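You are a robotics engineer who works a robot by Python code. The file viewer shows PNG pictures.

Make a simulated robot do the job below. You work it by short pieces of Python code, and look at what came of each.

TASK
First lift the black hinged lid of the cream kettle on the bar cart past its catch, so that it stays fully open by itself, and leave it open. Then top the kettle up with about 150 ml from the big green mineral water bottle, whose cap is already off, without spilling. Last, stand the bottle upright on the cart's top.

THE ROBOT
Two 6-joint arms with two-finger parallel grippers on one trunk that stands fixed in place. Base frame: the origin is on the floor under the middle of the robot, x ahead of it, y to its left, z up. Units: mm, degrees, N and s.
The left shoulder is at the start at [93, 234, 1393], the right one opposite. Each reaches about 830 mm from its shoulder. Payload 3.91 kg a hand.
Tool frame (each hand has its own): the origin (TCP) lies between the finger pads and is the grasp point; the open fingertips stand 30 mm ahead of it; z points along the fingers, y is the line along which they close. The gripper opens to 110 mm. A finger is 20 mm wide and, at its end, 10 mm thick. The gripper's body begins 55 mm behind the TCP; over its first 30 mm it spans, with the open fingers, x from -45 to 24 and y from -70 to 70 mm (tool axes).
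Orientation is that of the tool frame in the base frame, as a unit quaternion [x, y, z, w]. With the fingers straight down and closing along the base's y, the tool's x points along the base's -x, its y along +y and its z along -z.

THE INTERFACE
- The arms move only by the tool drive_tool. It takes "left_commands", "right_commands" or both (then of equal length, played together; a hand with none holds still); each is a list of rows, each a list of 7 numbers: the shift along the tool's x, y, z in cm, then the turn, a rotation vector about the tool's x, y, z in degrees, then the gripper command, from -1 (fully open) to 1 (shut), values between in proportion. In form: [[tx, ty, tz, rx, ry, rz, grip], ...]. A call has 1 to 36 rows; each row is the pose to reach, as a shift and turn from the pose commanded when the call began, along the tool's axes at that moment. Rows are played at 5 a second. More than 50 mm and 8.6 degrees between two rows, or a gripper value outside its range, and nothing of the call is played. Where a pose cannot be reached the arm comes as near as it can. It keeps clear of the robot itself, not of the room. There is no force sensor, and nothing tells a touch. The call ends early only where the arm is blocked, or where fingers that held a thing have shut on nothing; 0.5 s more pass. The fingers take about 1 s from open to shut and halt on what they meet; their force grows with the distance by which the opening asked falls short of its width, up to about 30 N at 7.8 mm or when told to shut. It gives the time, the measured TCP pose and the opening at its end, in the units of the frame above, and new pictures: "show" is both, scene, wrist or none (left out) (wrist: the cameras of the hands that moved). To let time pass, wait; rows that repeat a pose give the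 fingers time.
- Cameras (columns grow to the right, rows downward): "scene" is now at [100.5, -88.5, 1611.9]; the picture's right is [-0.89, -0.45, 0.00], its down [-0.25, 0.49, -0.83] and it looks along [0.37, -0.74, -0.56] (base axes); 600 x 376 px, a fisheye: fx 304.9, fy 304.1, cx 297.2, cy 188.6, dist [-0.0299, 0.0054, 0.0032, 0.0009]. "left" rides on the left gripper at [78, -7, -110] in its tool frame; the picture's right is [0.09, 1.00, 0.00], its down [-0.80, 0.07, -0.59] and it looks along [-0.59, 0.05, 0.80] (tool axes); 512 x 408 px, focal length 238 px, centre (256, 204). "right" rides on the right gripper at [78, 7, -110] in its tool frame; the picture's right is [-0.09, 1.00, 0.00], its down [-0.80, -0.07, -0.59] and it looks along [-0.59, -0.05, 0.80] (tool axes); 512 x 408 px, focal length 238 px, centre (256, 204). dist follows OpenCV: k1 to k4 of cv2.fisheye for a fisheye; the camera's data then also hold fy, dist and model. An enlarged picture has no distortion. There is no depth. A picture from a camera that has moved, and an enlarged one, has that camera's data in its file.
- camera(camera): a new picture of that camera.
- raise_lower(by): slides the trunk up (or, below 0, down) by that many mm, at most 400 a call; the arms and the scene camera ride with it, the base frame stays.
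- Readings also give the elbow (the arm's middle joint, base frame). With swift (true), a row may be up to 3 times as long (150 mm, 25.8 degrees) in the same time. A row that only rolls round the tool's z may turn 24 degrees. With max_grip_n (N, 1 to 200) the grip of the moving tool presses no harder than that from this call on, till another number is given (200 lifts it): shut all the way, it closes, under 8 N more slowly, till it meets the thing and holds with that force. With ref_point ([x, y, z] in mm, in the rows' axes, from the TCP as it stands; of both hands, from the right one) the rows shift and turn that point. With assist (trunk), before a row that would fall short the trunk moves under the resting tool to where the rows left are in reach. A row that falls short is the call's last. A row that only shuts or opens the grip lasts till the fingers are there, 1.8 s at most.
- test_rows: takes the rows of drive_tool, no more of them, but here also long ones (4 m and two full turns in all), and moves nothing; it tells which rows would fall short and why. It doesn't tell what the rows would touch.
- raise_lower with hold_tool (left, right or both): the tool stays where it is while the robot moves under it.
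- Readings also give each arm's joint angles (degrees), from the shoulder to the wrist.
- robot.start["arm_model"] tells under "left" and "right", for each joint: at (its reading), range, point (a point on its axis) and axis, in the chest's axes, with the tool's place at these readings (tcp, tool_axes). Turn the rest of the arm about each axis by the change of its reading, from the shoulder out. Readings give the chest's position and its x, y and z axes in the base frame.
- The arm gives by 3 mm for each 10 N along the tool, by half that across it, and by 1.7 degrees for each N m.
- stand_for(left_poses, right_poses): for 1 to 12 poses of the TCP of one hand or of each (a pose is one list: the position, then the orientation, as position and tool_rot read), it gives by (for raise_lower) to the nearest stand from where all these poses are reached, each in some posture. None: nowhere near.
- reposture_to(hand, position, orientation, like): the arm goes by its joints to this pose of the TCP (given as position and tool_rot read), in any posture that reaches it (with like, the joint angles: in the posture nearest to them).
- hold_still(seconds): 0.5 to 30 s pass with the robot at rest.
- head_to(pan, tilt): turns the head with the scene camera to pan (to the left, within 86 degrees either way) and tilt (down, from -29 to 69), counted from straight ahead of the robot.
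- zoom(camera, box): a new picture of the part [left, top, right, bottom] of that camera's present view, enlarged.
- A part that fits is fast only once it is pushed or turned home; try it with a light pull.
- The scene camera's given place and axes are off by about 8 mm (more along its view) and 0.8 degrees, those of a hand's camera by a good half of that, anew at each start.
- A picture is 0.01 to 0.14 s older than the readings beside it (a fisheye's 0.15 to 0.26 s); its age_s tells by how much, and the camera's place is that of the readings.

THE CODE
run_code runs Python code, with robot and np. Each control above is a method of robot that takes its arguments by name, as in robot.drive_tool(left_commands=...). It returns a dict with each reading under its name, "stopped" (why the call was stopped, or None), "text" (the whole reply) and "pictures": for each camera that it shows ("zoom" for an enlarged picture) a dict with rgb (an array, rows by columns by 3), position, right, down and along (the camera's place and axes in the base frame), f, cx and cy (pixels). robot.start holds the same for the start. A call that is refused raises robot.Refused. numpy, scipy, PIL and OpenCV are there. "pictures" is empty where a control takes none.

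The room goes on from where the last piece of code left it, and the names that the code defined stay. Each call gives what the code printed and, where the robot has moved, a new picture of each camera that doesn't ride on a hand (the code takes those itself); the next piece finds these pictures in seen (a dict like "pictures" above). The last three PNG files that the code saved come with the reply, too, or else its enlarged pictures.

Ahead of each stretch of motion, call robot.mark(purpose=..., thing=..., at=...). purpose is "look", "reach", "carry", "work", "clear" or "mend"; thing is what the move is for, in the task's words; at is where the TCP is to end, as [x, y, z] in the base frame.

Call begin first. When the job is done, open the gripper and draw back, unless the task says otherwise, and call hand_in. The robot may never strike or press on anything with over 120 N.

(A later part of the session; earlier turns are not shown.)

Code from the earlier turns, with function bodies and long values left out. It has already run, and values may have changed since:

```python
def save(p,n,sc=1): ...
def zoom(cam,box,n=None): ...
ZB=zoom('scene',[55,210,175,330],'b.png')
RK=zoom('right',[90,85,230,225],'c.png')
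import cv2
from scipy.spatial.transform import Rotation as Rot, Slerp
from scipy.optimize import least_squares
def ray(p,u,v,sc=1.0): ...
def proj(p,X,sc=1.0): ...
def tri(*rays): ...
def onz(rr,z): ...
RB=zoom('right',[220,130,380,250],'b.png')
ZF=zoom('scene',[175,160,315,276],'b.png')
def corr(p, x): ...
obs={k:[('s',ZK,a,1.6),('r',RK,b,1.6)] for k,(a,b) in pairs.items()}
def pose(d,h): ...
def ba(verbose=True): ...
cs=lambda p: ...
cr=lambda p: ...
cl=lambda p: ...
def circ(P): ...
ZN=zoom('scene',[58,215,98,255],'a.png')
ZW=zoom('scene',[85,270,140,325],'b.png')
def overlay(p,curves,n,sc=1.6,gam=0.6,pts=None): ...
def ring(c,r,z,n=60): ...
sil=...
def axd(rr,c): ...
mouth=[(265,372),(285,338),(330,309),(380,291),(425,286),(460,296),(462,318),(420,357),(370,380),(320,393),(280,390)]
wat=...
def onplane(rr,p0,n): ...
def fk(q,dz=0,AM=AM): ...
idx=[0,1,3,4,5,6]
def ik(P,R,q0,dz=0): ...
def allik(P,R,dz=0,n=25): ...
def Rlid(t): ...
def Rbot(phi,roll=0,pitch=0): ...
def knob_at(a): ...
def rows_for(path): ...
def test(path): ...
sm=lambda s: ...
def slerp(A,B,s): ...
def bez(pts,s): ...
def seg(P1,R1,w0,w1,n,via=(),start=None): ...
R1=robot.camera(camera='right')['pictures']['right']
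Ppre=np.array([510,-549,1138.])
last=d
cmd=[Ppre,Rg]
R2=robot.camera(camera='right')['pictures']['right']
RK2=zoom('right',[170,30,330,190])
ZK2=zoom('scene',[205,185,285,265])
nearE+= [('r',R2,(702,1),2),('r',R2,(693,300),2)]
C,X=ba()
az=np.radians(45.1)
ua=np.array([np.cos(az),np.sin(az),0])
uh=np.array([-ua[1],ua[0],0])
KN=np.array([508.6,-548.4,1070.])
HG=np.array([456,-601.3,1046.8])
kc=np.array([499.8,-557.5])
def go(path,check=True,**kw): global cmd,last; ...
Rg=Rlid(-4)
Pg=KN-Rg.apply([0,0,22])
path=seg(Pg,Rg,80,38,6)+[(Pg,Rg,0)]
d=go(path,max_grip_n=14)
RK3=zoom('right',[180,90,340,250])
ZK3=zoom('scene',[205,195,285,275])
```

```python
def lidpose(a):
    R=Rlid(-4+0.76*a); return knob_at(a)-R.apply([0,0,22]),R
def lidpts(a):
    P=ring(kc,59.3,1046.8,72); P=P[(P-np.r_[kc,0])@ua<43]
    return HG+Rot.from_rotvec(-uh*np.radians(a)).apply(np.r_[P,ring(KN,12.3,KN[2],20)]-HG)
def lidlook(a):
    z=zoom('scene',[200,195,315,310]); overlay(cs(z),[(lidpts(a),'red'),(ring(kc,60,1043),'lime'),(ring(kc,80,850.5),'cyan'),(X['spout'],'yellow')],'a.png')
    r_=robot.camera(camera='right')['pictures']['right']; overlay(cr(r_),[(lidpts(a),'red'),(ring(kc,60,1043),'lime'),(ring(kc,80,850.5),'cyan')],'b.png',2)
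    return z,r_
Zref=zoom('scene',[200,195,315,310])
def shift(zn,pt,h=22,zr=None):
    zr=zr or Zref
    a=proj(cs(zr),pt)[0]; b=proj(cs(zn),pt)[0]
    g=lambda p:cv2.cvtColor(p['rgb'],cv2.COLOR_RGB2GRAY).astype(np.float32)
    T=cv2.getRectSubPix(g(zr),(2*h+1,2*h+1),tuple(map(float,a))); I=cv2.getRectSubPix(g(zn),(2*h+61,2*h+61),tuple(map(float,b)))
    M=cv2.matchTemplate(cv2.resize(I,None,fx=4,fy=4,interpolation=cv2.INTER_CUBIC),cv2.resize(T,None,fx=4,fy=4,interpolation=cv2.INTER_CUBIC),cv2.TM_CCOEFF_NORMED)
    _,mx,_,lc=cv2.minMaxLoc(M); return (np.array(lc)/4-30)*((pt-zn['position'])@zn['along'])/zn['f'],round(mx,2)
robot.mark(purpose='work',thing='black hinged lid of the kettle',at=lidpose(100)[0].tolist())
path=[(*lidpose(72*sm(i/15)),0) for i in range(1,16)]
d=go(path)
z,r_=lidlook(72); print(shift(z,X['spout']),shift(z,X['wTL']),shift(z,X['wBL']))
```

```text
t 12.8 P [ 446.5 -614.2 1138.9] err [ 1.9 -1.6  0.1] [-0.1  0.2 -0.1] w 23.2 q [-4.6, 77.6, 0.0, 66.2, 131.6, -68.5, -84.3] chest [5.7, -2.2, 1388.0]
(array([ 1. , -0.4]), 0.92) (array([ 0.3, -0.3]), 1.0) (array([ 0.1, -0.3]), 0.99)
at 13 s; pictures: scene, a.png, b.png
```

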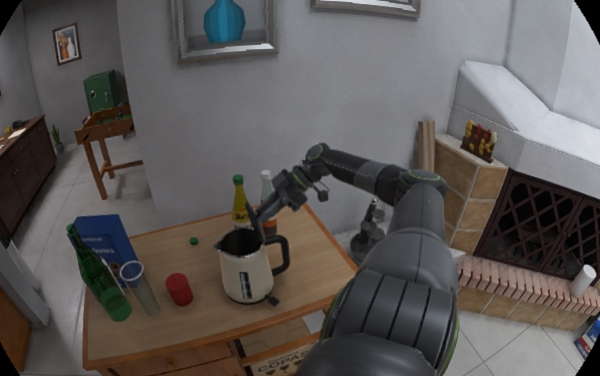

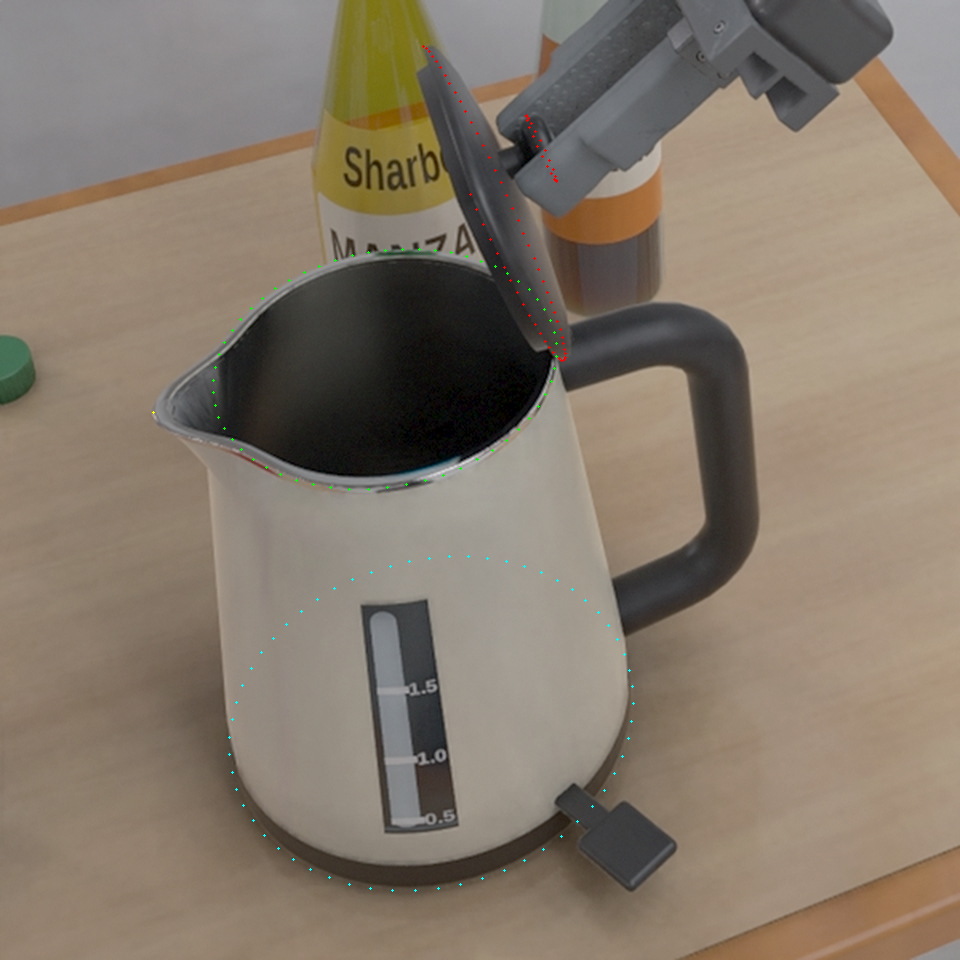

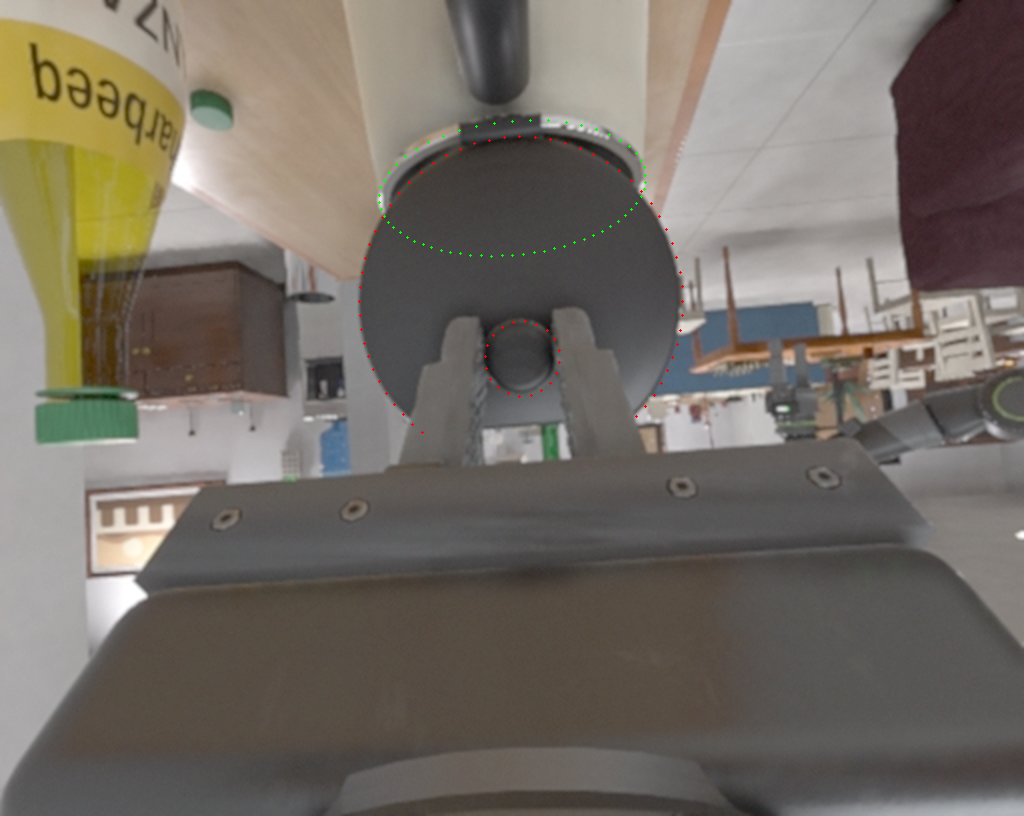

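```python
R4=r_; RG4=zoom('right',[240,190,320,250])
path=[(*lidpose(72+18*sm(i/6)),0) for i in range(1,7)]
d=go(path)
z,r_=lidlook(90); print(shift(z,X['spout']),shift(z,X['wTL']),shift(z,X['wBL']))
```

```text
t 14.5 P [ 427.4 -631.6 1133. ] err [1.8 0.1 2.1] [ 0.4 -0.1  0.1] w 23.2 q [-4.4, 73.2, 0.0, 54.3, 145.7, -76.6, -98.5] chest [5.9, -1.2, 1387.0]
(array([12. , -5.4]), 0.88) (array([ 5.8, -3.2]), 0.99) (array([ 1.8, -2.6]), 0.98)
at 14 s; pictures: scene, a.png, b.png
```

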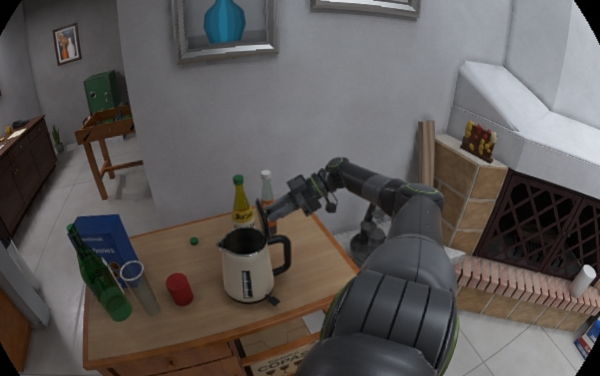

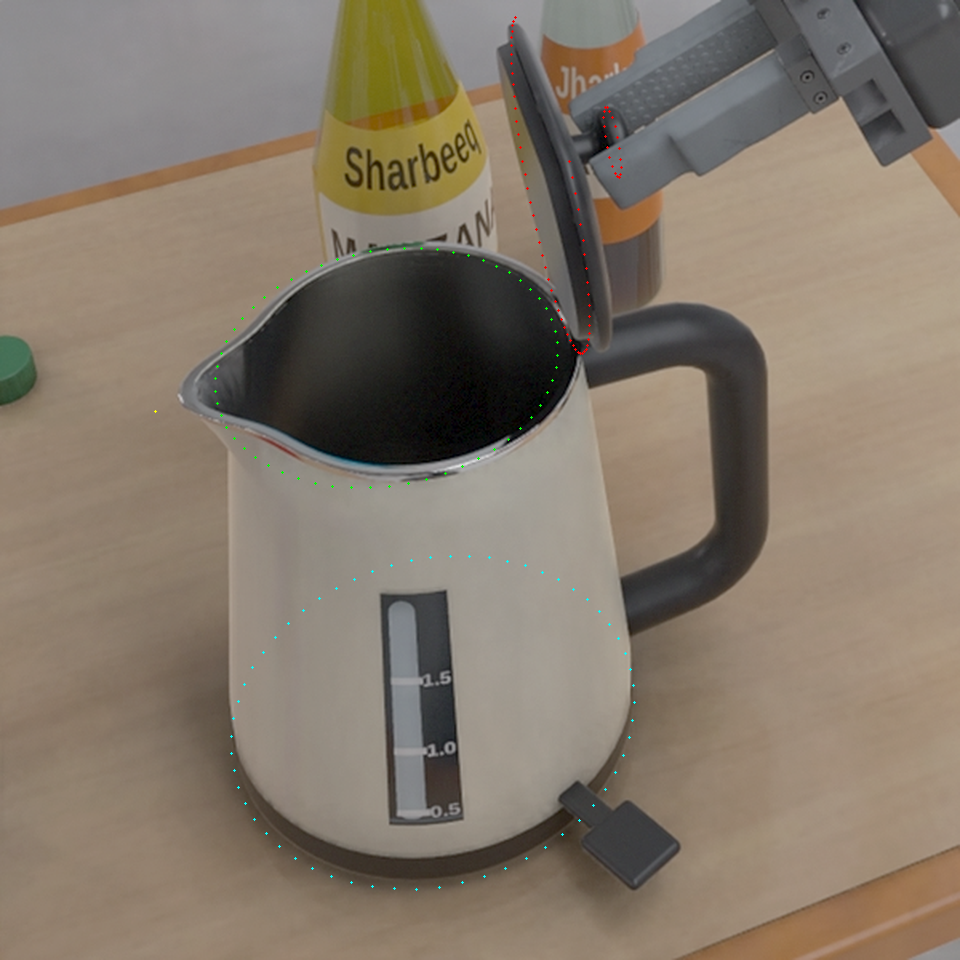

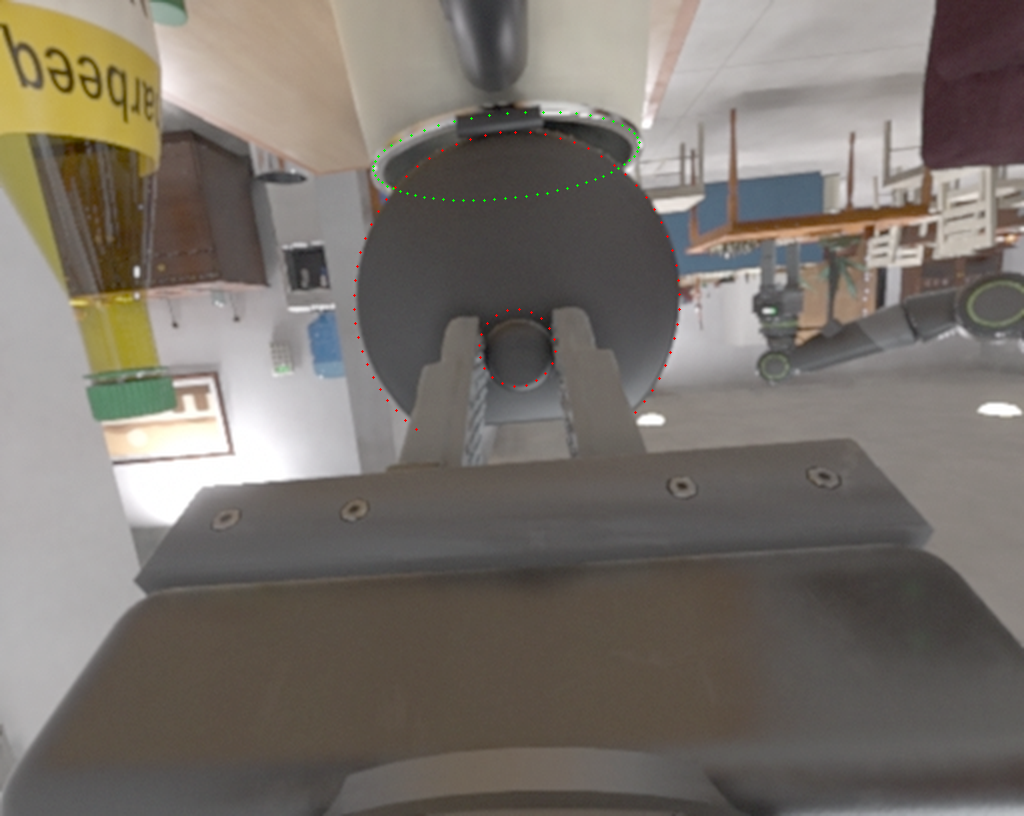

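```python
Z5=z;R5=r_
ZL5=zoom('scene',[235,193,285,248]); overlay(cs(ZL5),[],'a.png')
RH5=zoom('right',[175,20,335,150]); overlay(cr(RH5),[],'b.png',2)
```

```text
at 14 s; pictures: a.png, b.png
```

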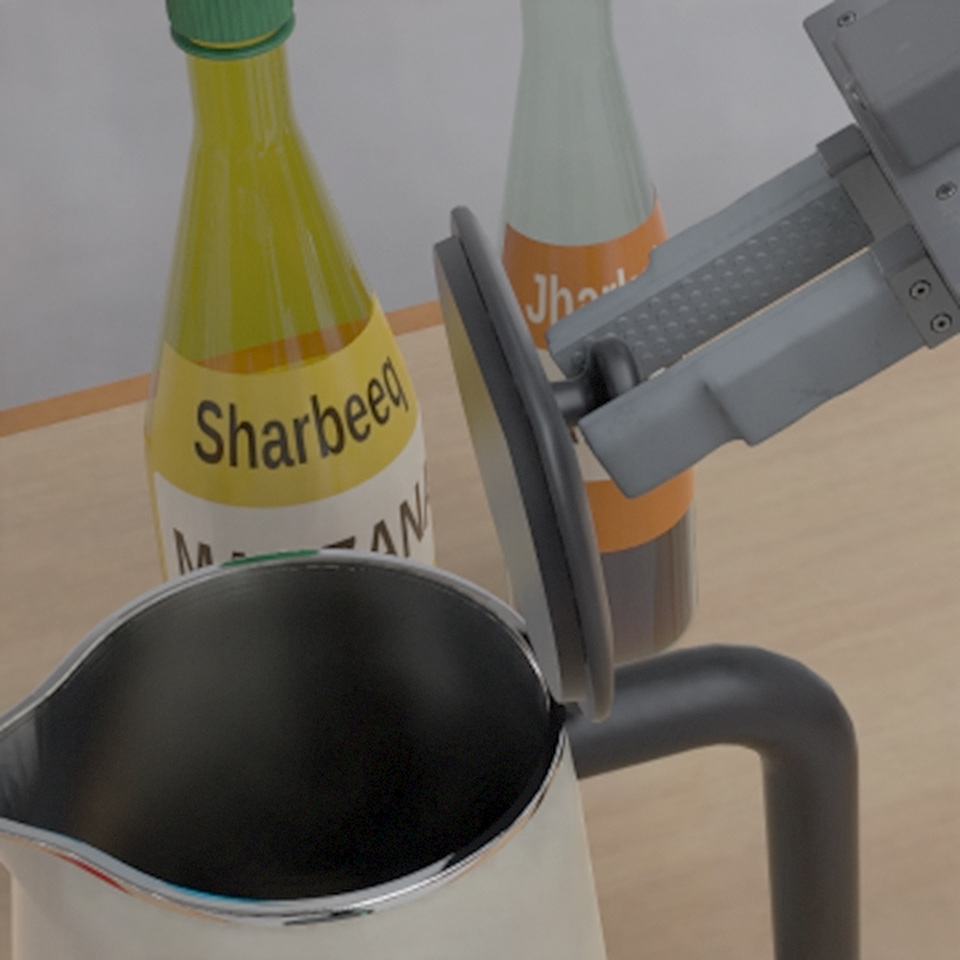

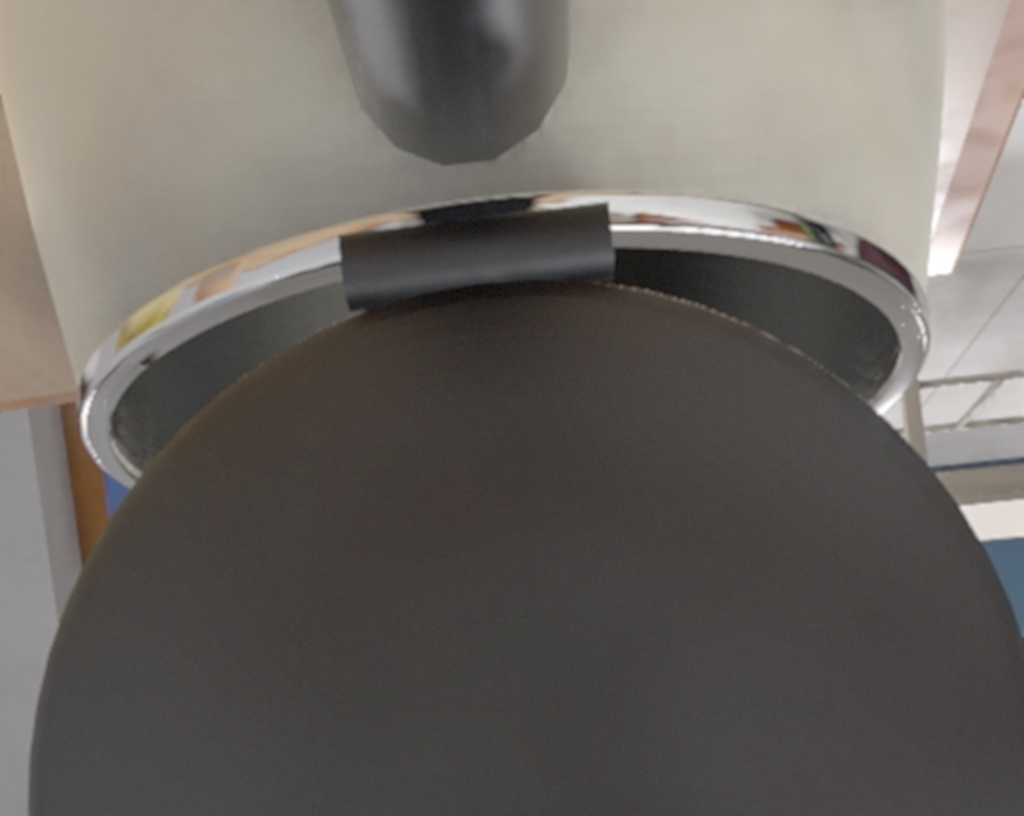

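```python
piv=np.r_[kc,851]-ua*79
def tilt(P,k): return piv+Rot.from_rotvec(-uh*np.radians(k)).apply(P-piv)
for k in (2.5,3,3.5): print(k,[(proj(cs(Z5),tilt(X[n],k))[0]-proj(cs(Z5),X[n])[0])*((X[n]-Z5['position'])@Z5['along'])/Z5['f'] for n in('spout','wTL','wBL')])
kn,_=tri(ray(cs(ZL5),617,388,1.6),ray(cr(R5),518,353,2)); print(kn,_)
h=tilt(HG,3.0); v=kn-h; v0=KN-HG
print(np.linalg.norm(v),np.linalg.norm(v0),np.degrees(np.arctan2(v[2],v@ua)-np.arctan2(v0[2],v0@ua)))
overlay(cs(ZL5),[(tilt(lidpts(80),3),'red'),(tilt(ring(kc,60,1043),3),'lime')],'a.png')
```

```text
2.5 [array([ 7.7, -6.8]), array([ 6. , -4.5]), array([ 1.1, -3.3])]
3 [array([ 9.3, -8.1]), array([ 7.3, -5.4]), array([ 1.4, -4. ])]
3.5 [array([10.9, -9.5]), array([ 8.5, -6.3]), array([ 1.7, -4.7])]
[ 439.1 -617.8 1122.8] [0.0, 0.0]
76.56245873222976 78.12432399707535 82.76579924380749
at 14 s; pictures: a.png
```

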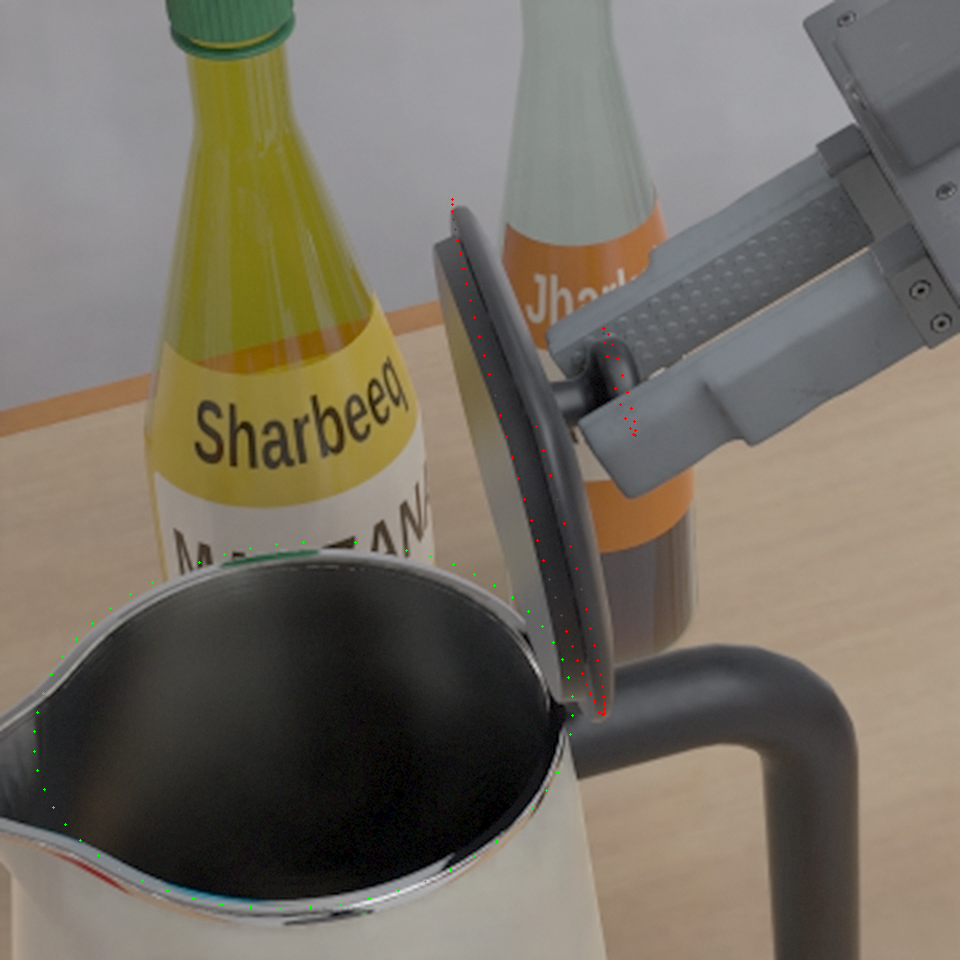

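```python
robot.mark(purpose='work',thing='black hinged lid of the kettle',at=lidpose(80.5)[0].tolist())
path=[(*lidpose(90-9.5*sm(i/5)),0) for i in range(1,6)]
d=go(path)
z,r_=lidlook(80); print(shift(z,X['spout']),shift(z,X['wTL']),shift(z,X['wBL']))
import shutil; shutil.copy('a.png','c.png')
robot.mark(purpose='clear',thing='black hinged lid of the kettle',at=cmd[0].tolist())
d=go([(cmd[0],cmd[1],50)])
z,r_=lidlook(80); print(shift(z,X['spout']),shift(z,X['wTL']),shift(z,X['wBL']))
```

```text
t 15.7 P [ 436.8 -623.3 1136.3] err [ 1.4 -1.5  0.2] [ 0.3 -0.1 -0.3] w 23.2 q [-5.6, 76.0, 0.0, 61.2, 139.6, -71.1, -91.8] chest [5.6, -3.0, 1386.8]
(array([4.6, 0.3]), 0.89) (array([ 0.8, -0.4]), 0.99) (array([ 0.6, -0.6]), 0.99)
t 16.8 P [ 435.7 -622.4 1135.8] err [ 0.3 -0.6 -0.3] [ 0.4  0.  -0.1] w 50.0 q [-5.5, 76.0, 0.0, 61.2, 139.5, -71.2, -91.6] chest [5.0, -3.5, 1386.4]
(array([ 1.4, -1. ]), 0.89) (array([ 0.1, -0.4]), 0.99) (array([-0.1, -0.6]), 0.99)
at 17 s; pictures: scene, c.png, a.png, b.png
```

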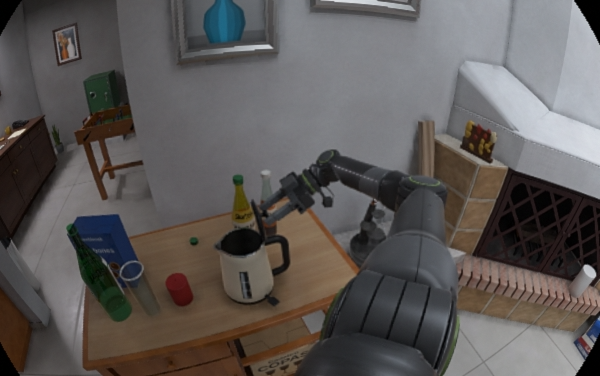

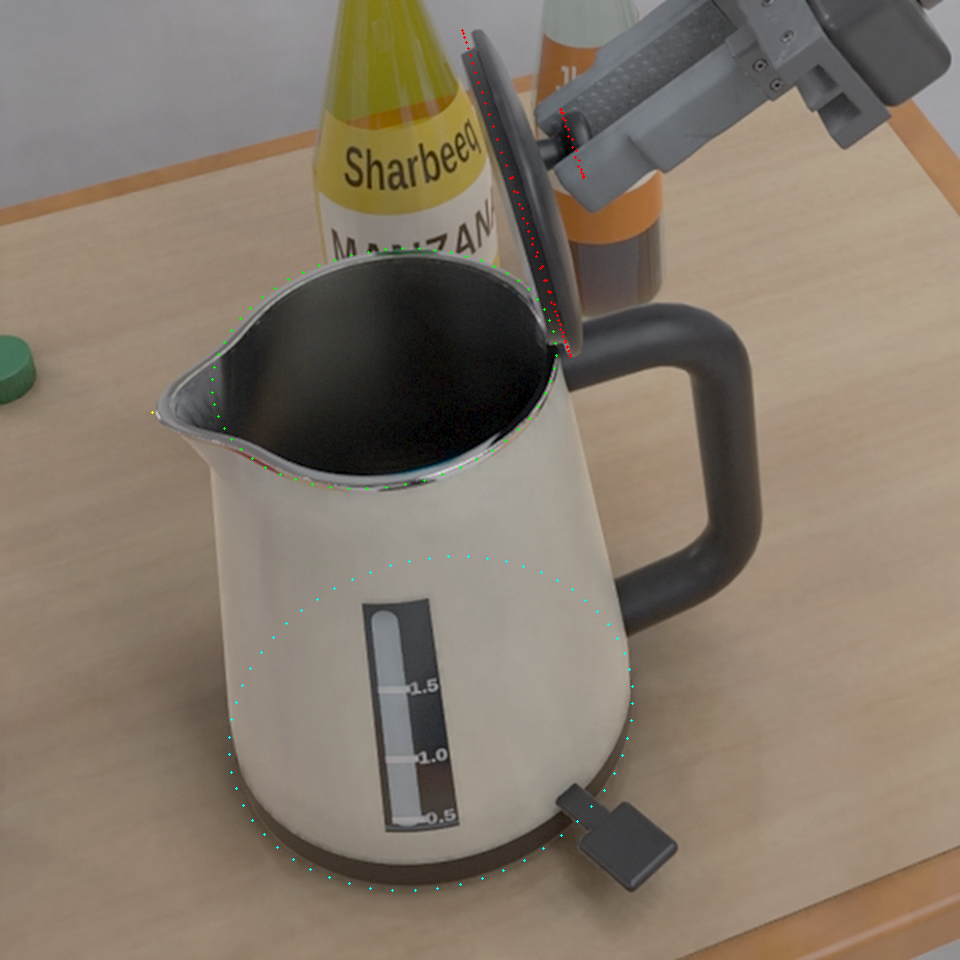

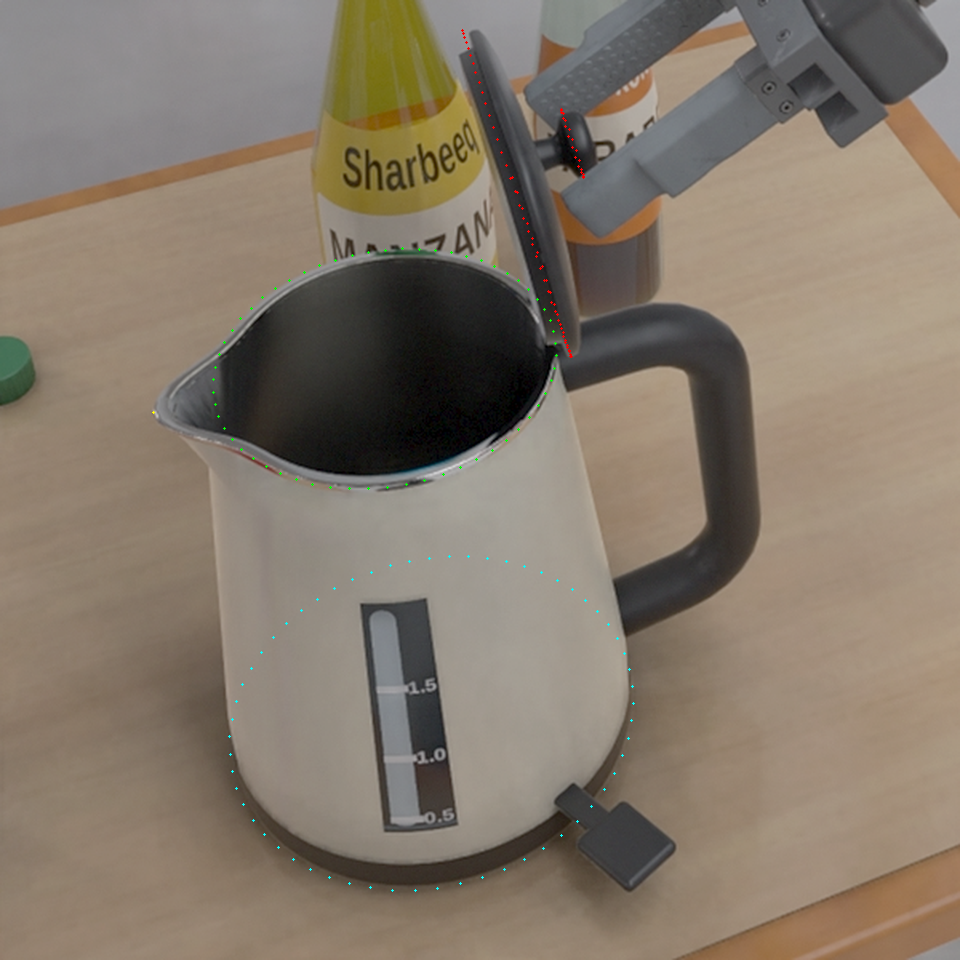

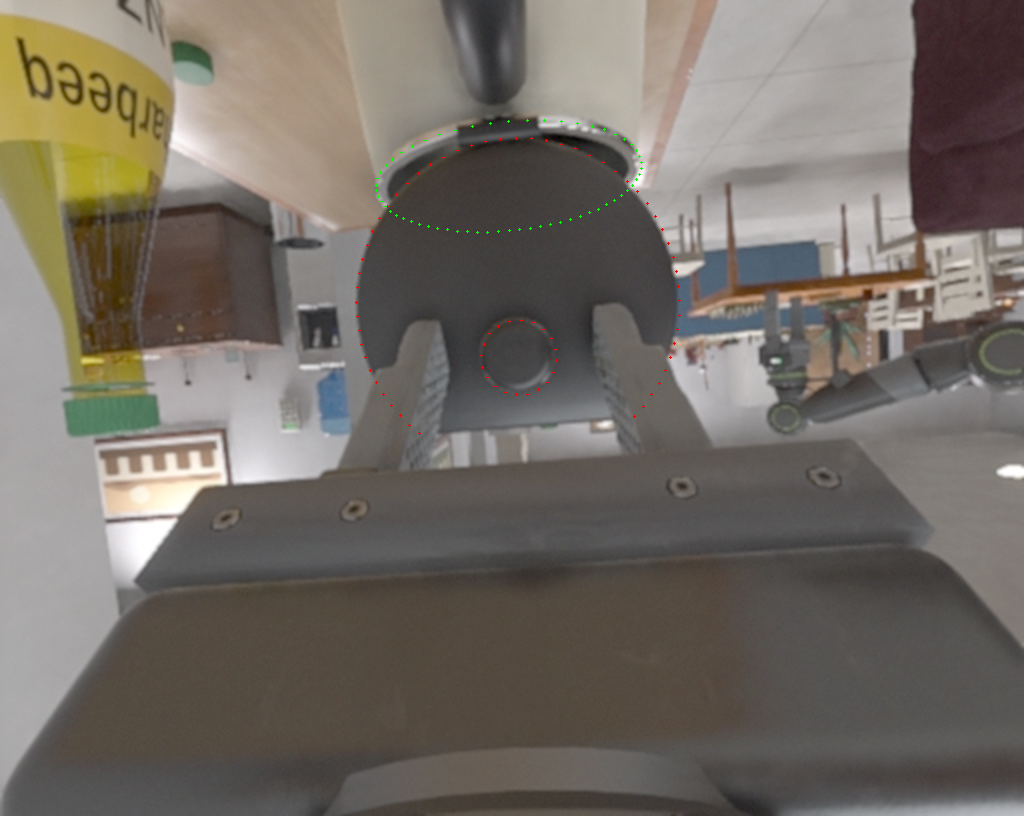

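```python
ZT=850.6
# refit bottle with the current calibration
def prof(z,p):
    return np.interp(z,[0,p[1]-20,p[1],p[1]+15,p[2],p[2]+15,400],[p[0],p[0],p[0]-p[4],p[0]-p[5],p[3]+p[6],p[3],p[3]])
def silres(rr,c,p):
    o,dd=rr; t0=((c-o[:2])@dd[:2])/(dd[:2]@dd[:2]); t=t0+np.linspace(-60,60,241); Pp=o+t[:,None]*dd
    return (np.linalg.norm(Pp[:,:2]-c,axis=1)-prof(Pp[:,2]-ZT,p)).min()
srays=[ray(cs(p),*a,1.6) for p,a in sil if a not in[(700,315),(640,215),(580,118),(540,57),(497,5)]]
brays=[ray(cs(ZW),*a,1.6) for a in [(470,724),(520,735),(580,728),(650,699),(720,648),(775,580),(800,510)]]+[ray(cr(RB),*a,1.6) for a in [(404,497),(430,470),(478,455),(520,465),(545,490)]]
def f(x):
    c=x[:2];p=x[2:9]
    out=[silres(r_,c,p) for r_ in srays]+[np.linalg.norm(onz(r_,ZT+0.5)[:2]-c)-(p[0]-0.7) for r_ in brays]
    out+=[np.linalg.norm(onz(ray(cs(ZN),*a,1.6),ZT+x[9])[:2]-c)-x[10] for a in mouth]
    out+=[np.linalg.norm(onz(ray(cs(ZW),*a,1.6),ZT+x[11])[:2]-c)-x[12] for a in wat]
    return out
so=least_squares(f,[796,-233,45.5,205,295,12.5,1.5,6,1.5,355,13,70,44]); print(so.x,np.array(so.fun)); BX=so.x; bc=BX[:2]; bp=BX[2:9]; BH=BX[9]
zs=np.arange(1.5,BH,1.0)
def water(tl,lvl,wall=1.0):
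    # lvl: height of the surface above the mouth's centre
    r=prof(zs,bp)-wall; t=np.radians(tl); h=np.clip((lvl-(zs-BH)*np.cos(t))/np.sin(t),-r,r)
    A=r*r*np.arccos(-h/r)+h*np.sqrt(r*r-h*h); return A.sum()/1000,(A@zs)/max(A.sum(),1e-9)
V0=np.pi*(bp[0]-1)**2*(BX[11]-1)/1000; print('V0',V0)
from scipy.optimize import brentq
for tl in (45,70,80,85,88,90,91,92,93,94,95,96,97):
    lip=-(bp[3]-1)*np.sin(np.radians(tl)); l=brentq(lambda l:water(tl,l)[0]-V0,-400,100); l2=brentq(lambda l:water(tl,l)[0]-V0+150,-400,100)
    print(tl,'holds',round(water(tl,lip)[0]),'head',round(l-lip,1),round(l2-lip,1),'com',round(water(tl,l)[1]),round(water(tl,l2)[1]))
```

```text
[ 795.6 -233.8   45.3  203.3  296.7   12.7    1.3    6.4   -0.4  354.8
   13.1   69.9   44.1] [-0.1 -0.3 -0.4 -0.3  0.3  0.1 -0.1 -0.3  0.8  0.1 -0.   0.2  0.   0.
  0.1  0.7 -0.5 -0.2 -0.2  0.   0.6  0.3  0.3  0.1 -0.1 -0.4 -0.3 -0.9
  0.5  0.   0.1 -0.  -0.3 -0.5  0.5 -1.1 -0.8  0.1 -0.1  2.1 -0.8 -0.3
  0.2  0.3  0.2  0.5  0.6  0.4 -0.1 -0.2 -0.7  0.4  0.1 -0.7 -0.3  0.2
  0.2 -0.5  0.6 -0.7 -0.6 -0.   0.8  0.3]
V0 424.9717847844742
45 holds 1504 head -193.2 -210.4 com 39 29
70 holds 1495 head -87.8 -99.0 com 57 47
80 holds 1289 head -44.0 -52.9 com 79 69
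85 holds 918 head -22.8 -31.0 com 96 88
88 holds 652 head -10.5 -18.3 com 108 102
90 holds 478 head -2.5 -10.0 com 117 113
91 holds 394 head 1.5 -6.0 com 122 119
92 holds 314 head 5.2 -2.0 com 129 125
93 holds 239 head 8.9 1.9 com 136 132
94 holds 171 head 12.5 5.6 com 143 141
95 holds 112 head 16.2 9.3 com 150 151
96 holds 68 head 19.7 12.8 com 157 160
97 holds 40 head 23.3 16.3 com 164 170
at 17 s; pictures: none, as the robot has not moved
```

```python
gc=circ([onz(ray(cs(ZB),*a,1.6),ZT) for a in [(760,624),(790,630),(830,610),(854,575)]]+[onz(ray(cr(RB),*a,1.6),ZT) for a in [(293,395),(310,367),(342,355),(380,365),(397,390)]])[0]
print('glass',gc,circ([onz(ray(cs(ZB),*a,1.6),1037) for a in [(626,415),(650,372),(700,343),(745,339),(775,365),(750,412),(700,441),(650,445)]])[:2])
boxc=np.array([onz(ray(cs(ZB),*a,1.6),1096)[:2] for a in [(587,210),(645,114),(355,138),(261,238)]]); print(boxc)
print('yellow cap',tri(ray(cs(ZL5),232,25,1.6),ray(cr(R1),112,448,2),ray(cr(R5),130,390,2)))
from scipy.spatial import cKDTree
def cyl(c,rf,z0,z1): return np.concatenate([ring(c,rf(z),z,40) for z in np.linspace(z0,z1,int((z1-z0)/6)+2)]+[ring(c,rf(z1)*k,z1,30) for k in(.2,.5,.75)])
bx=np.array([np.r_[boxc[0]+a*(boxc[1]-boxc[0])+b*(boxc[3]-boxc[0]),z] for a in np.linspace(0,1,10) for b in np.linspace(0,1,22) for z in np.linspace(850,1096,30)])
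lid=np.concatenate([HG+(lidpts(81)-HG)*k for k in(1,.8,.6,.4)])
hd=np.array([np.r_[kc,0]-ua*a+uh*b+[0,0,z] for a in np.linspace(60,140,10) for b in(-11,11) for z in np.linspace(900,1042,15)])
OB={'glass':cyl(gc,lambda z:30+7.5*(z-850)/187,850,1037),'box':bx,'kettle':np.r_[cyl(kc,lambda z:80-20*(z-850)/193,850,1044),lid,hd,[X['spout']]],
 'candle':cyl(X['wick'],lambda z:34,850,938),'bottle':cyl(bc,lambda z:prof(z-ZT,bp),851,ZT+BH),'yellow':cyl([615,-715],lambda z:45,850,1160)}
TR={k:cKDTree(v) for k,v in OB.items()}
def boxp(x,y,z): return np.array([[a,b,c] for a in np.linspace(*x,max(2,int((x[1]-x[0])/10))) for b in np.linspace(*y,max(2,int((y[1]-y[0])/10))) for c in np.linspace(*z,max(2,int((z[1]-z[0])/10)))])
def handp(w): return np.r_[boxp((-10,10),(w/2,w/2+15),(-55,30)),boxp((-10,10),(-w/2-15,-w/2),(-55,30)),boxp((-45,24),(-70,70),(-105,-55)),boxp((-42,42),(-42,42),(-230,-105)),boxp((40,105),(-15,30),(-145,-95))]
def clear(P,R,w,q=None,dz=0,held=None):
    pts=P+R.apply(handp(w)); out={}
    if held is not None: pts=np.r_[pts,P+R.apply(held)]
    for k,T in TR.items():
        if k=='bottle' and held is not None: continue
        m=T.query(pts)[0].min()
        if q is not None:
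            J=fk(q,dz)[2]; m=min(m,T.query(np.linspace(J[3],J[5],12))[0].min()-58)
        if m<70: out[k]=int(m)
    out['low']=int(pts[:,2].min()-ZT); return out
PHI=-38; HGT=115
def Rgr(phi,pitch=10):
    z=np.array([np.cos(np.radians(phi))*np.cos(np.radians(pitch)),np.sin(np.radians(phi))*np.cos(np.radians(pitch)),-np.sin(np.radians(pitch))]); y=np.array([-np.sin(np.radians(phi)),np.cos(np.radians(phi)),0])
    return Rot.from_matrix(np.stack([np.cross(y,z),y,z],1))
ap=np.array([np.cos(np.radians(PHI)),np.sin(np.radians(PHI)),0]); RB_=Rgr(PHI); PB=np.r_[bc,ZT+HGT+1.4]-8*ap
for dz in(-120,-150,-180):
    q,e=ik(PB,RB_,[52,-3,0,40,94,54,-90],dz); print(dz,q,e,clear(PB,RB_,110,q,dz))
DZ=-150
Ppre=PB-100*ap+[0,0,10-DZ]; qpre,e=ik(Ppre,RB_,q,0); print('pre',Ppre,qpre,e)
qn=np.array(last['right_joint angles'])
for Pb,Rb in ((cmd[0]-cmd[1].apply([0,0,60]),cmd[1]),(np.array([350,-520,1200.]),Rot.from_euler('z',-10,degrees=True)*cmd[1])):
  qb,e=ik(Pb,Rb,qn); print('back',Pb,qb,e)
  for s in np.linspace(0,1,11):
    q=qb+(qpre-qb)*s; p,r_,_=fk(q); print(round(s,1),p,clear(p,r_,110,q))
```

```text
glass [ 702.1 -309.6] (array([ 702.9, -309.6]), np.float64(36.8))
[[ 816.5 -340.7]
 [ 869.5 -411.4]
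 [1005.4 -314.7]
 [ 956.1 -243.2]]
yellow cap (array([ 604. , -703.2, 1125.6]), [4.7, 1.3, 3.7])
-120 [ 50.8  -3.5   0.   33.7  99.6  50.8 -88.5] 5.900098384077061e-13 {'glass': 12, 'box': 59, 'bottle': 9, 'low': 29}
-150 [ 49.5  -3.5   0.   42.2 104.9  52.1 -97.5] 1.6232282710997642e-12 {'glass': 12, 'box': 59, 'bottle': 9, 'low': 29}
-180 [  49.4   -3.4    0.    48.4  109.4   53.8 -104.8] 1.7203117957932397e-12 {'glass': 12, 'box': 59, 'bottle': 9, 'low': 29}
pre [ 710.5 -167.3 1127. ] [  35.9  -14.8    0.    67.   100.8   56.8 -111.5] 8.08254562088053e-14
back [ 399.8 -657.5 1168.7] [ -9.5  81.5   0.   55.4 147.2 -77.2 -96.5] 3.614378200340976e-12
0.0 [ 399.8 -657.5 1168.7] {'kettle': 66, 'low': 281}
0.1 [ 443.6 -648.9 1113.2] {'kettle': 11, 'yellow': 63, 'low': 212}
0.2 [ 491.7 -628.8 1066.4] {'kettle': 2, 'yellow': 29, 'low': 154}
0.3 [ 541.8 -597.4 1030.6] {'kettle': -1, 'yellow': 17, 'low': 107}
0.4 [ 591.3 -555.3 1007.3] {'kettle': -34, 'yellow': 45, 'low': 75}
0.5 [ 637.1 -503.8  997.5] {'kettle': -40, 'candle': 30, 'low': 58}
0.6 [ 676.1 -444.3 1001.3] {'glass': 30, 'kettle': 13, 'candle': 36, 'low': 57}
0.7 [ 705.3 -378.8 1018. ] {'glass': 1, 'box': 65, 'candle': 28, 'bottle': 50, 'low': 71}
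0.8 [ 722.1 -309.4 1046. ] {'glass': 2, 'bottle': 1, 'low': 99}
0.9 [ 724.3 -238.2 1083.2] {'glass': 34, 'bottle': 2, 'low': 139}
1.0 [ 710.5 -167.3 1127. ] {'bottle': 69, 'low': 189}
back [ 350. -520. 1200.] [-30.4  93.5   0.   87.1 164.  -53.  -93.5] 78.64579133474852
0.0 [ 398.3 -532.8 1163.1] {'kettle': 10, 'low': 278}
0.1 [ 431.1 -558.9 1137.1] {'kettle': 3, 'low': 240}
0.2 [ 465.9 -575.5 1110.6] {'kettle': 2, 'low': 196}
0.3 [ 503.  -579.3 1084.2] {'kettle': 1, 'yellow': 55, 'low': 155}
0.4 [ 542.4 -567.8 1059.9] {'kettle': 0, 'yellow': 42, 'low': 120}
0.5 [ 583.4 -538.9 1040.7] {'kettle': 0, 'yellow': 57, 'low': 94}
0.6 [ 624.2 -492.1 1030.1] {'kettle': 1, 'low': 81}
0.7 [ 661.8 -428.4 1031.8] {'glass': 17, 'kettle': 39, 'candle': 50, 'low': 83}
0.8 [ 692.  -350.3 1048.2] {'glass': 2, 'bottle': 38, 'low': 102}
0.9 [ 709.8 -261.6 1080.2] {'glass': 30, 'bottle': 3, 'low': 138}
1.0 [ 710.5 -167.3 1127. ] {'bottle': 69, 'low': 189}
at 17 s; pictures: none, as the robot has not moved
```

```python
from scipy.interpolate import CubicSpline,PchipInterpolator
def spline(keys,n,ease=True):
    # keys: (s, x,y,z, phi,pitch, w)
    K=np.array(keys,float); f=PchipInterpolator(K[:,0],K[:,1:]); out=[]
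    for i in range(1,n+1):
        u=i/n; u=0.5*u+0.5*sm(u) if ease else u
        v=f(K[0,0]+(K[-1,0]-K[0,0])*u); out.append((v[:3],Rgr(v[3],v[4]),v[5]))
    return out
def sim(path,dz=0,held=None,q=None,every=1):
    q=np.array(last['right_joint angles']) if q is None else q
    for i,(P,R,w) in enumerate(path):
        q,e=ik(P,R,q,dz)
        if i%every==0 or i==len(path)-1: print(i+1,P,q[idx],round(e,1),clear(P,R,w,q,dz,held))
    return q
print((Rgr(45.1,90-(-4+.76*80.5)).inv()*cmd[1]).magnitude())
Ppre=PB-110*ap+[0,0,10-DZ]
keys=[(0,*cmd[0],45.1,32.8,50),(1,407,-640,1165,43,42,55),(2.3,385,-560,1185,30,56,70),(3.8,430,-420,1165,8,52,90),(5.5,560,-250,1135,-20,32,110),(7,*Ppre,PHI,10,110)]
path=spline(keys,28); q=sim(path); test(path)
```

```text
0.0
1 [ 430.9 -628.2 1140.9] [ -4.5  76.4  59.8 137.9 -72.5 -91.2] 0.0 {'kettle': 13, 'low': 256}
2 [ 425.7 -633.5 1146.2] [ -5.8  78.   60.1 138.4 -72.4 -90.9] 0.0 {'kettle': 15, 'low': 265}
3 [ 420.1 -637.3 1152. ] [ -7.8  80.1  61.3 139.4 -71.5 -90.4] 0.0 {'kettle': 21, 'low': 274}
4 [ 414.3 -639.4 1157.8] [-10.6  82.6  63.2 141.  -69.7 -89.8] 0.0 {'kettle': 27, 'low': 280}
5 [ 408.8 -640.  1163.3] [-14.2  85.6  65.6 143.1 -67.2 -89.2] 0.0 {'kettle': 32, 'low': 285}
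6 [ 403.4 -637.9 1168.4] [-19.5  89.7  69.  146.5 -63.2 -88.8] 0.0 {'kettle': 35, 'low': 289}
7 [ 397.4 -627.  1173.9] [-32.9  99.6  75.3 160.  -53.9 -93.1] 0.0 {'kettle': 34, 'low': 294}
8 [ 391.7 -608.7 1179.1] [-38.2 105.3  78.9 164.  -49.9 -91.2] 14.0 {'kettle': 32, 'low': 298}
9 [ 387.1 -585.8 1183.1] [-37.4 107.2  83.3 158.8 -46.7 -81.9] 29.4 {'kettle': 31, 'low': 302}
10 [ 385.  -562.2 1185. ] [-34.3 107.2  89.  149.3 -43.1 -68.5] 40.2 {'kettle': 28, 'low': 303}
11 [ 387.2 -538.4 1183.9] [-32.4 107.2  95.9 139.6 -37.1 -54.2] 45.3 {'kettle': 19, 'low': 302}
12 [ 394.  -510.8 1180.5] [-30.5 107.1 105.2 120.8 -29.2 -29.9] 42.7 {'kettle': 12, 'low': 299}
13 [ 404.5 -480.7 1175.5] [-29.6 107.1 115.2  90.  -23.9   6.4] 30.7 {'kettle': 25, 'low': 294}
14 [ 417.1 -449.5 1170. ] [-29.4 107.1 123.   61.8 -24.1  39.4] 10.3 {'kettle': 51, 'low': 289}
15 [ 430.5 -418.8 1164.8] [-13.3  84.8 128.5  56.5 -50.2  36.6] 0.0 {'low': 284}
16 [ 447.1 -387.2 1159.4] [ -2.1  64.6 131.9  46.1 -72.   36. ] 0.0 {'low': 279}
17 [ 468.4 -354.2 1153.1] [  5.   45.3 133.2  31.7 -86.9  32.1] 0.0 {'low': 273}
18 [ 492.7 -321.7 1146.9] [  9.2  27.  132.2  14.2 -93.2  24.5] 0.0 {'low': 268}
19 [ 518.1 -291.7 1141.3] [ 11.4  11.5 128.8  -2.9 -90.5  17.2] 0.0 {'low': 264}
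20 [ 543.2 -265.5 1137. ] [ 12.8  -0.1 123.7 -16.6 -82.9  14.2] 0.0 {'low': 254}
21 [ 566.7 -244.3 1134.4] [ 14.3  -7.7 117.8 -27.3 -74.7  15.5] 0.0 {'low': 242}
22 [ 589.5 -225.9 1132.3] [ 16.2 -12.5 111.3 -36.7 -67.6  20.1] 0.0 {'low': 232}
23 [ 611.7 -209.8 1130.6] [ 18.5 -15.4 104.3 -45.7 -61.9  27.1] 0.0 {'low': 222}
24 [ 633.1 -195.9 1129.2] [ 21.4 -16.8  96.9 -54.5 -58.2  35.6] 0.0 {'low': 213}
25 [ 653.3 -184.2 1128.1] [ 24.6 -17.3  89.5 -62.6 -56.2  44.6] 0.0 {'low': 206}
26 [ 671.8 -174.6 1127.4] [ 28.  -17.1  82.2 -69.8 -55.6  53.3] 0.0 {'low': 199}
27 [ 688.4 -167.  1127.1] [ 31.4 -16.7  75.1 -75.7 -56.   61.1] 0.0 {'low': 193}
28 [ 702.6 -161.1 1127. ] [ 34.7 -16.1  68.6 -80.3 -56.9  67.8] 0.0 {'low': 189}
right hand would fall short: row 8, 9, 10, 11, 12, 13, 14, 15, 16, 17, 18, 19, 20, 21, 22, 23, 24, 25, 26, 27, 28 (row 8: joint 4 at its end (1 is at the shoulder); short by 20.0 mm and 5.0 degrees; the last pose is in reach with the trunk moved by -100.0 mm; with assist the robot looks for a place from which the rows are in reach)
at 17 s; pictures: scene
```

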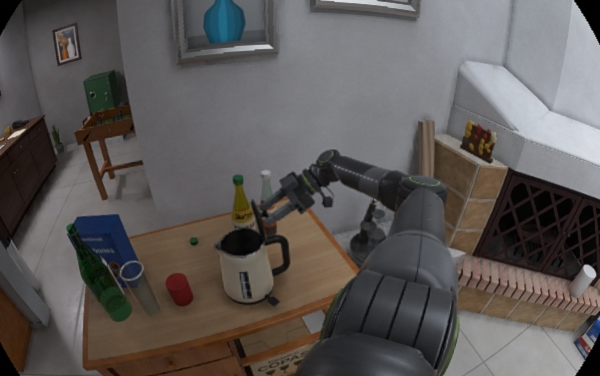

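```python
def bottleR(phi,tl):
    a=np.array([np.cos(np.radians(phi)),np.sin(np.radians(phi)),0])
    return Rot.from_rotvec(a*np.radians(tl))*Rot.from_euler('z',phi-PHI,degrees=True)
B0=np.r_[bc,ZT]
def tool_for(phi,tl,pt,s):  # bottle axis point at height s goes to pt
    Rb=bottleR(phi,tl); return pt+Rb.apply(PB-B0-[0,0,s]),Rb*RB_
def mouth_at(phi,off=15,z=1044+33):
    b=np.radians(phi+90); return np.r_[kc+off*np.array([np.cos(b),np.sin(b)]),z]
held=RB_.inv().apply(OB['bottle'][::3]-PB)
for dz in(-110,-150):
 for phi in(-10,-20,-30):
  for tl in (70,95):
    P,R=tool_for(phi,tl,mouth_at(phi,z=1077 if tl>90 else 1170),BH)
    for q in allik(P,R,dz,8): 
        if q[5]<0: print(dz,phi,tl,P,q[idx],fk(q,dz)[2][3],clear(P,R,90,q,dz,held))
```

```text
-110 -10 70 [ 533.4 -320.7 1088.5] [ -0.4  25.1 126.5   1.3 -39.4  94.4] [  97.6 -384.7  959.9] {'kettle': 57, 'low': 156}
-110 -10 95 [ 535.8 -307.4 1097.8] [ -0.1  21.4 126.2  -0.6 -35.3 116.8] [  99.6 -363.7  951. ] {'kettle': 21, 'low': 171}
-110 -20 70 [ 574.  -330.1 1088.5] [  6.8  17.8 120.1 -12.4 -44.2  97.8] [ 143.7 -341.9  948.6] {'glass': 27, 'kettle': 60, 'low': 156}
-110 -20 95 [ 578.6 -317.5 1097.8] [  7.3  14.8 119.2 -15.7 -39.3 122.1] [ 146.4 -323.9  943.8] {'glass': 48, 'kettle': 21, 'low': 171}
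-110 -30 70 [ 612.4 -346.5 1088.5] [ 13.8  14.  111.7 -26.4 -47.4 105. ] [ 187.1 -316.9  952.2] {'glass': 1, 'kettle': 63, 'low': 156}
-150 -10 70 [ 533.4 -320.7 1088.5] [  3.5  29.6 130.8   2.8 -47.6  97.8] [ 122.1 -408.3  934.4] {'kettle': 57, 'low': 156}
-150 -10 95 [ 535.8 -307.4 1097.8] [  3.9  25.4 130.6   0.5 -43.7 119.9] [ 124.9 -385.7  923. ] {'kettle': 21, 'low': 171}
-150 -20 70 [ 574.  -330.1 1088.5] [ 10.8  20.9 124.2  -9.4 -52.3  97.6] [ 168.1 -358.6  919.9] {'glass': 27, 'kettle': 60, 'low': 156}
-150 -20 95 [ 578.6 -317.5 1097.8] [ 11.2  17.6 123.4 -12.5 -47.5 121.1] [ 170.9 -338.9  913.7] {'glass': 48, 'kettle': 21, 'low': 171}
-150 -30 70 [ 612.4 -346.5 1088.5] [ 17.4  16.3 115.6 -22.4 -54.6 102. ] [ 209.2 -328.7  923.1] {'glass': 1, 'kettle': 63, 'low': 156}
at 17 s; pictures: none, as the robot has not moved
```

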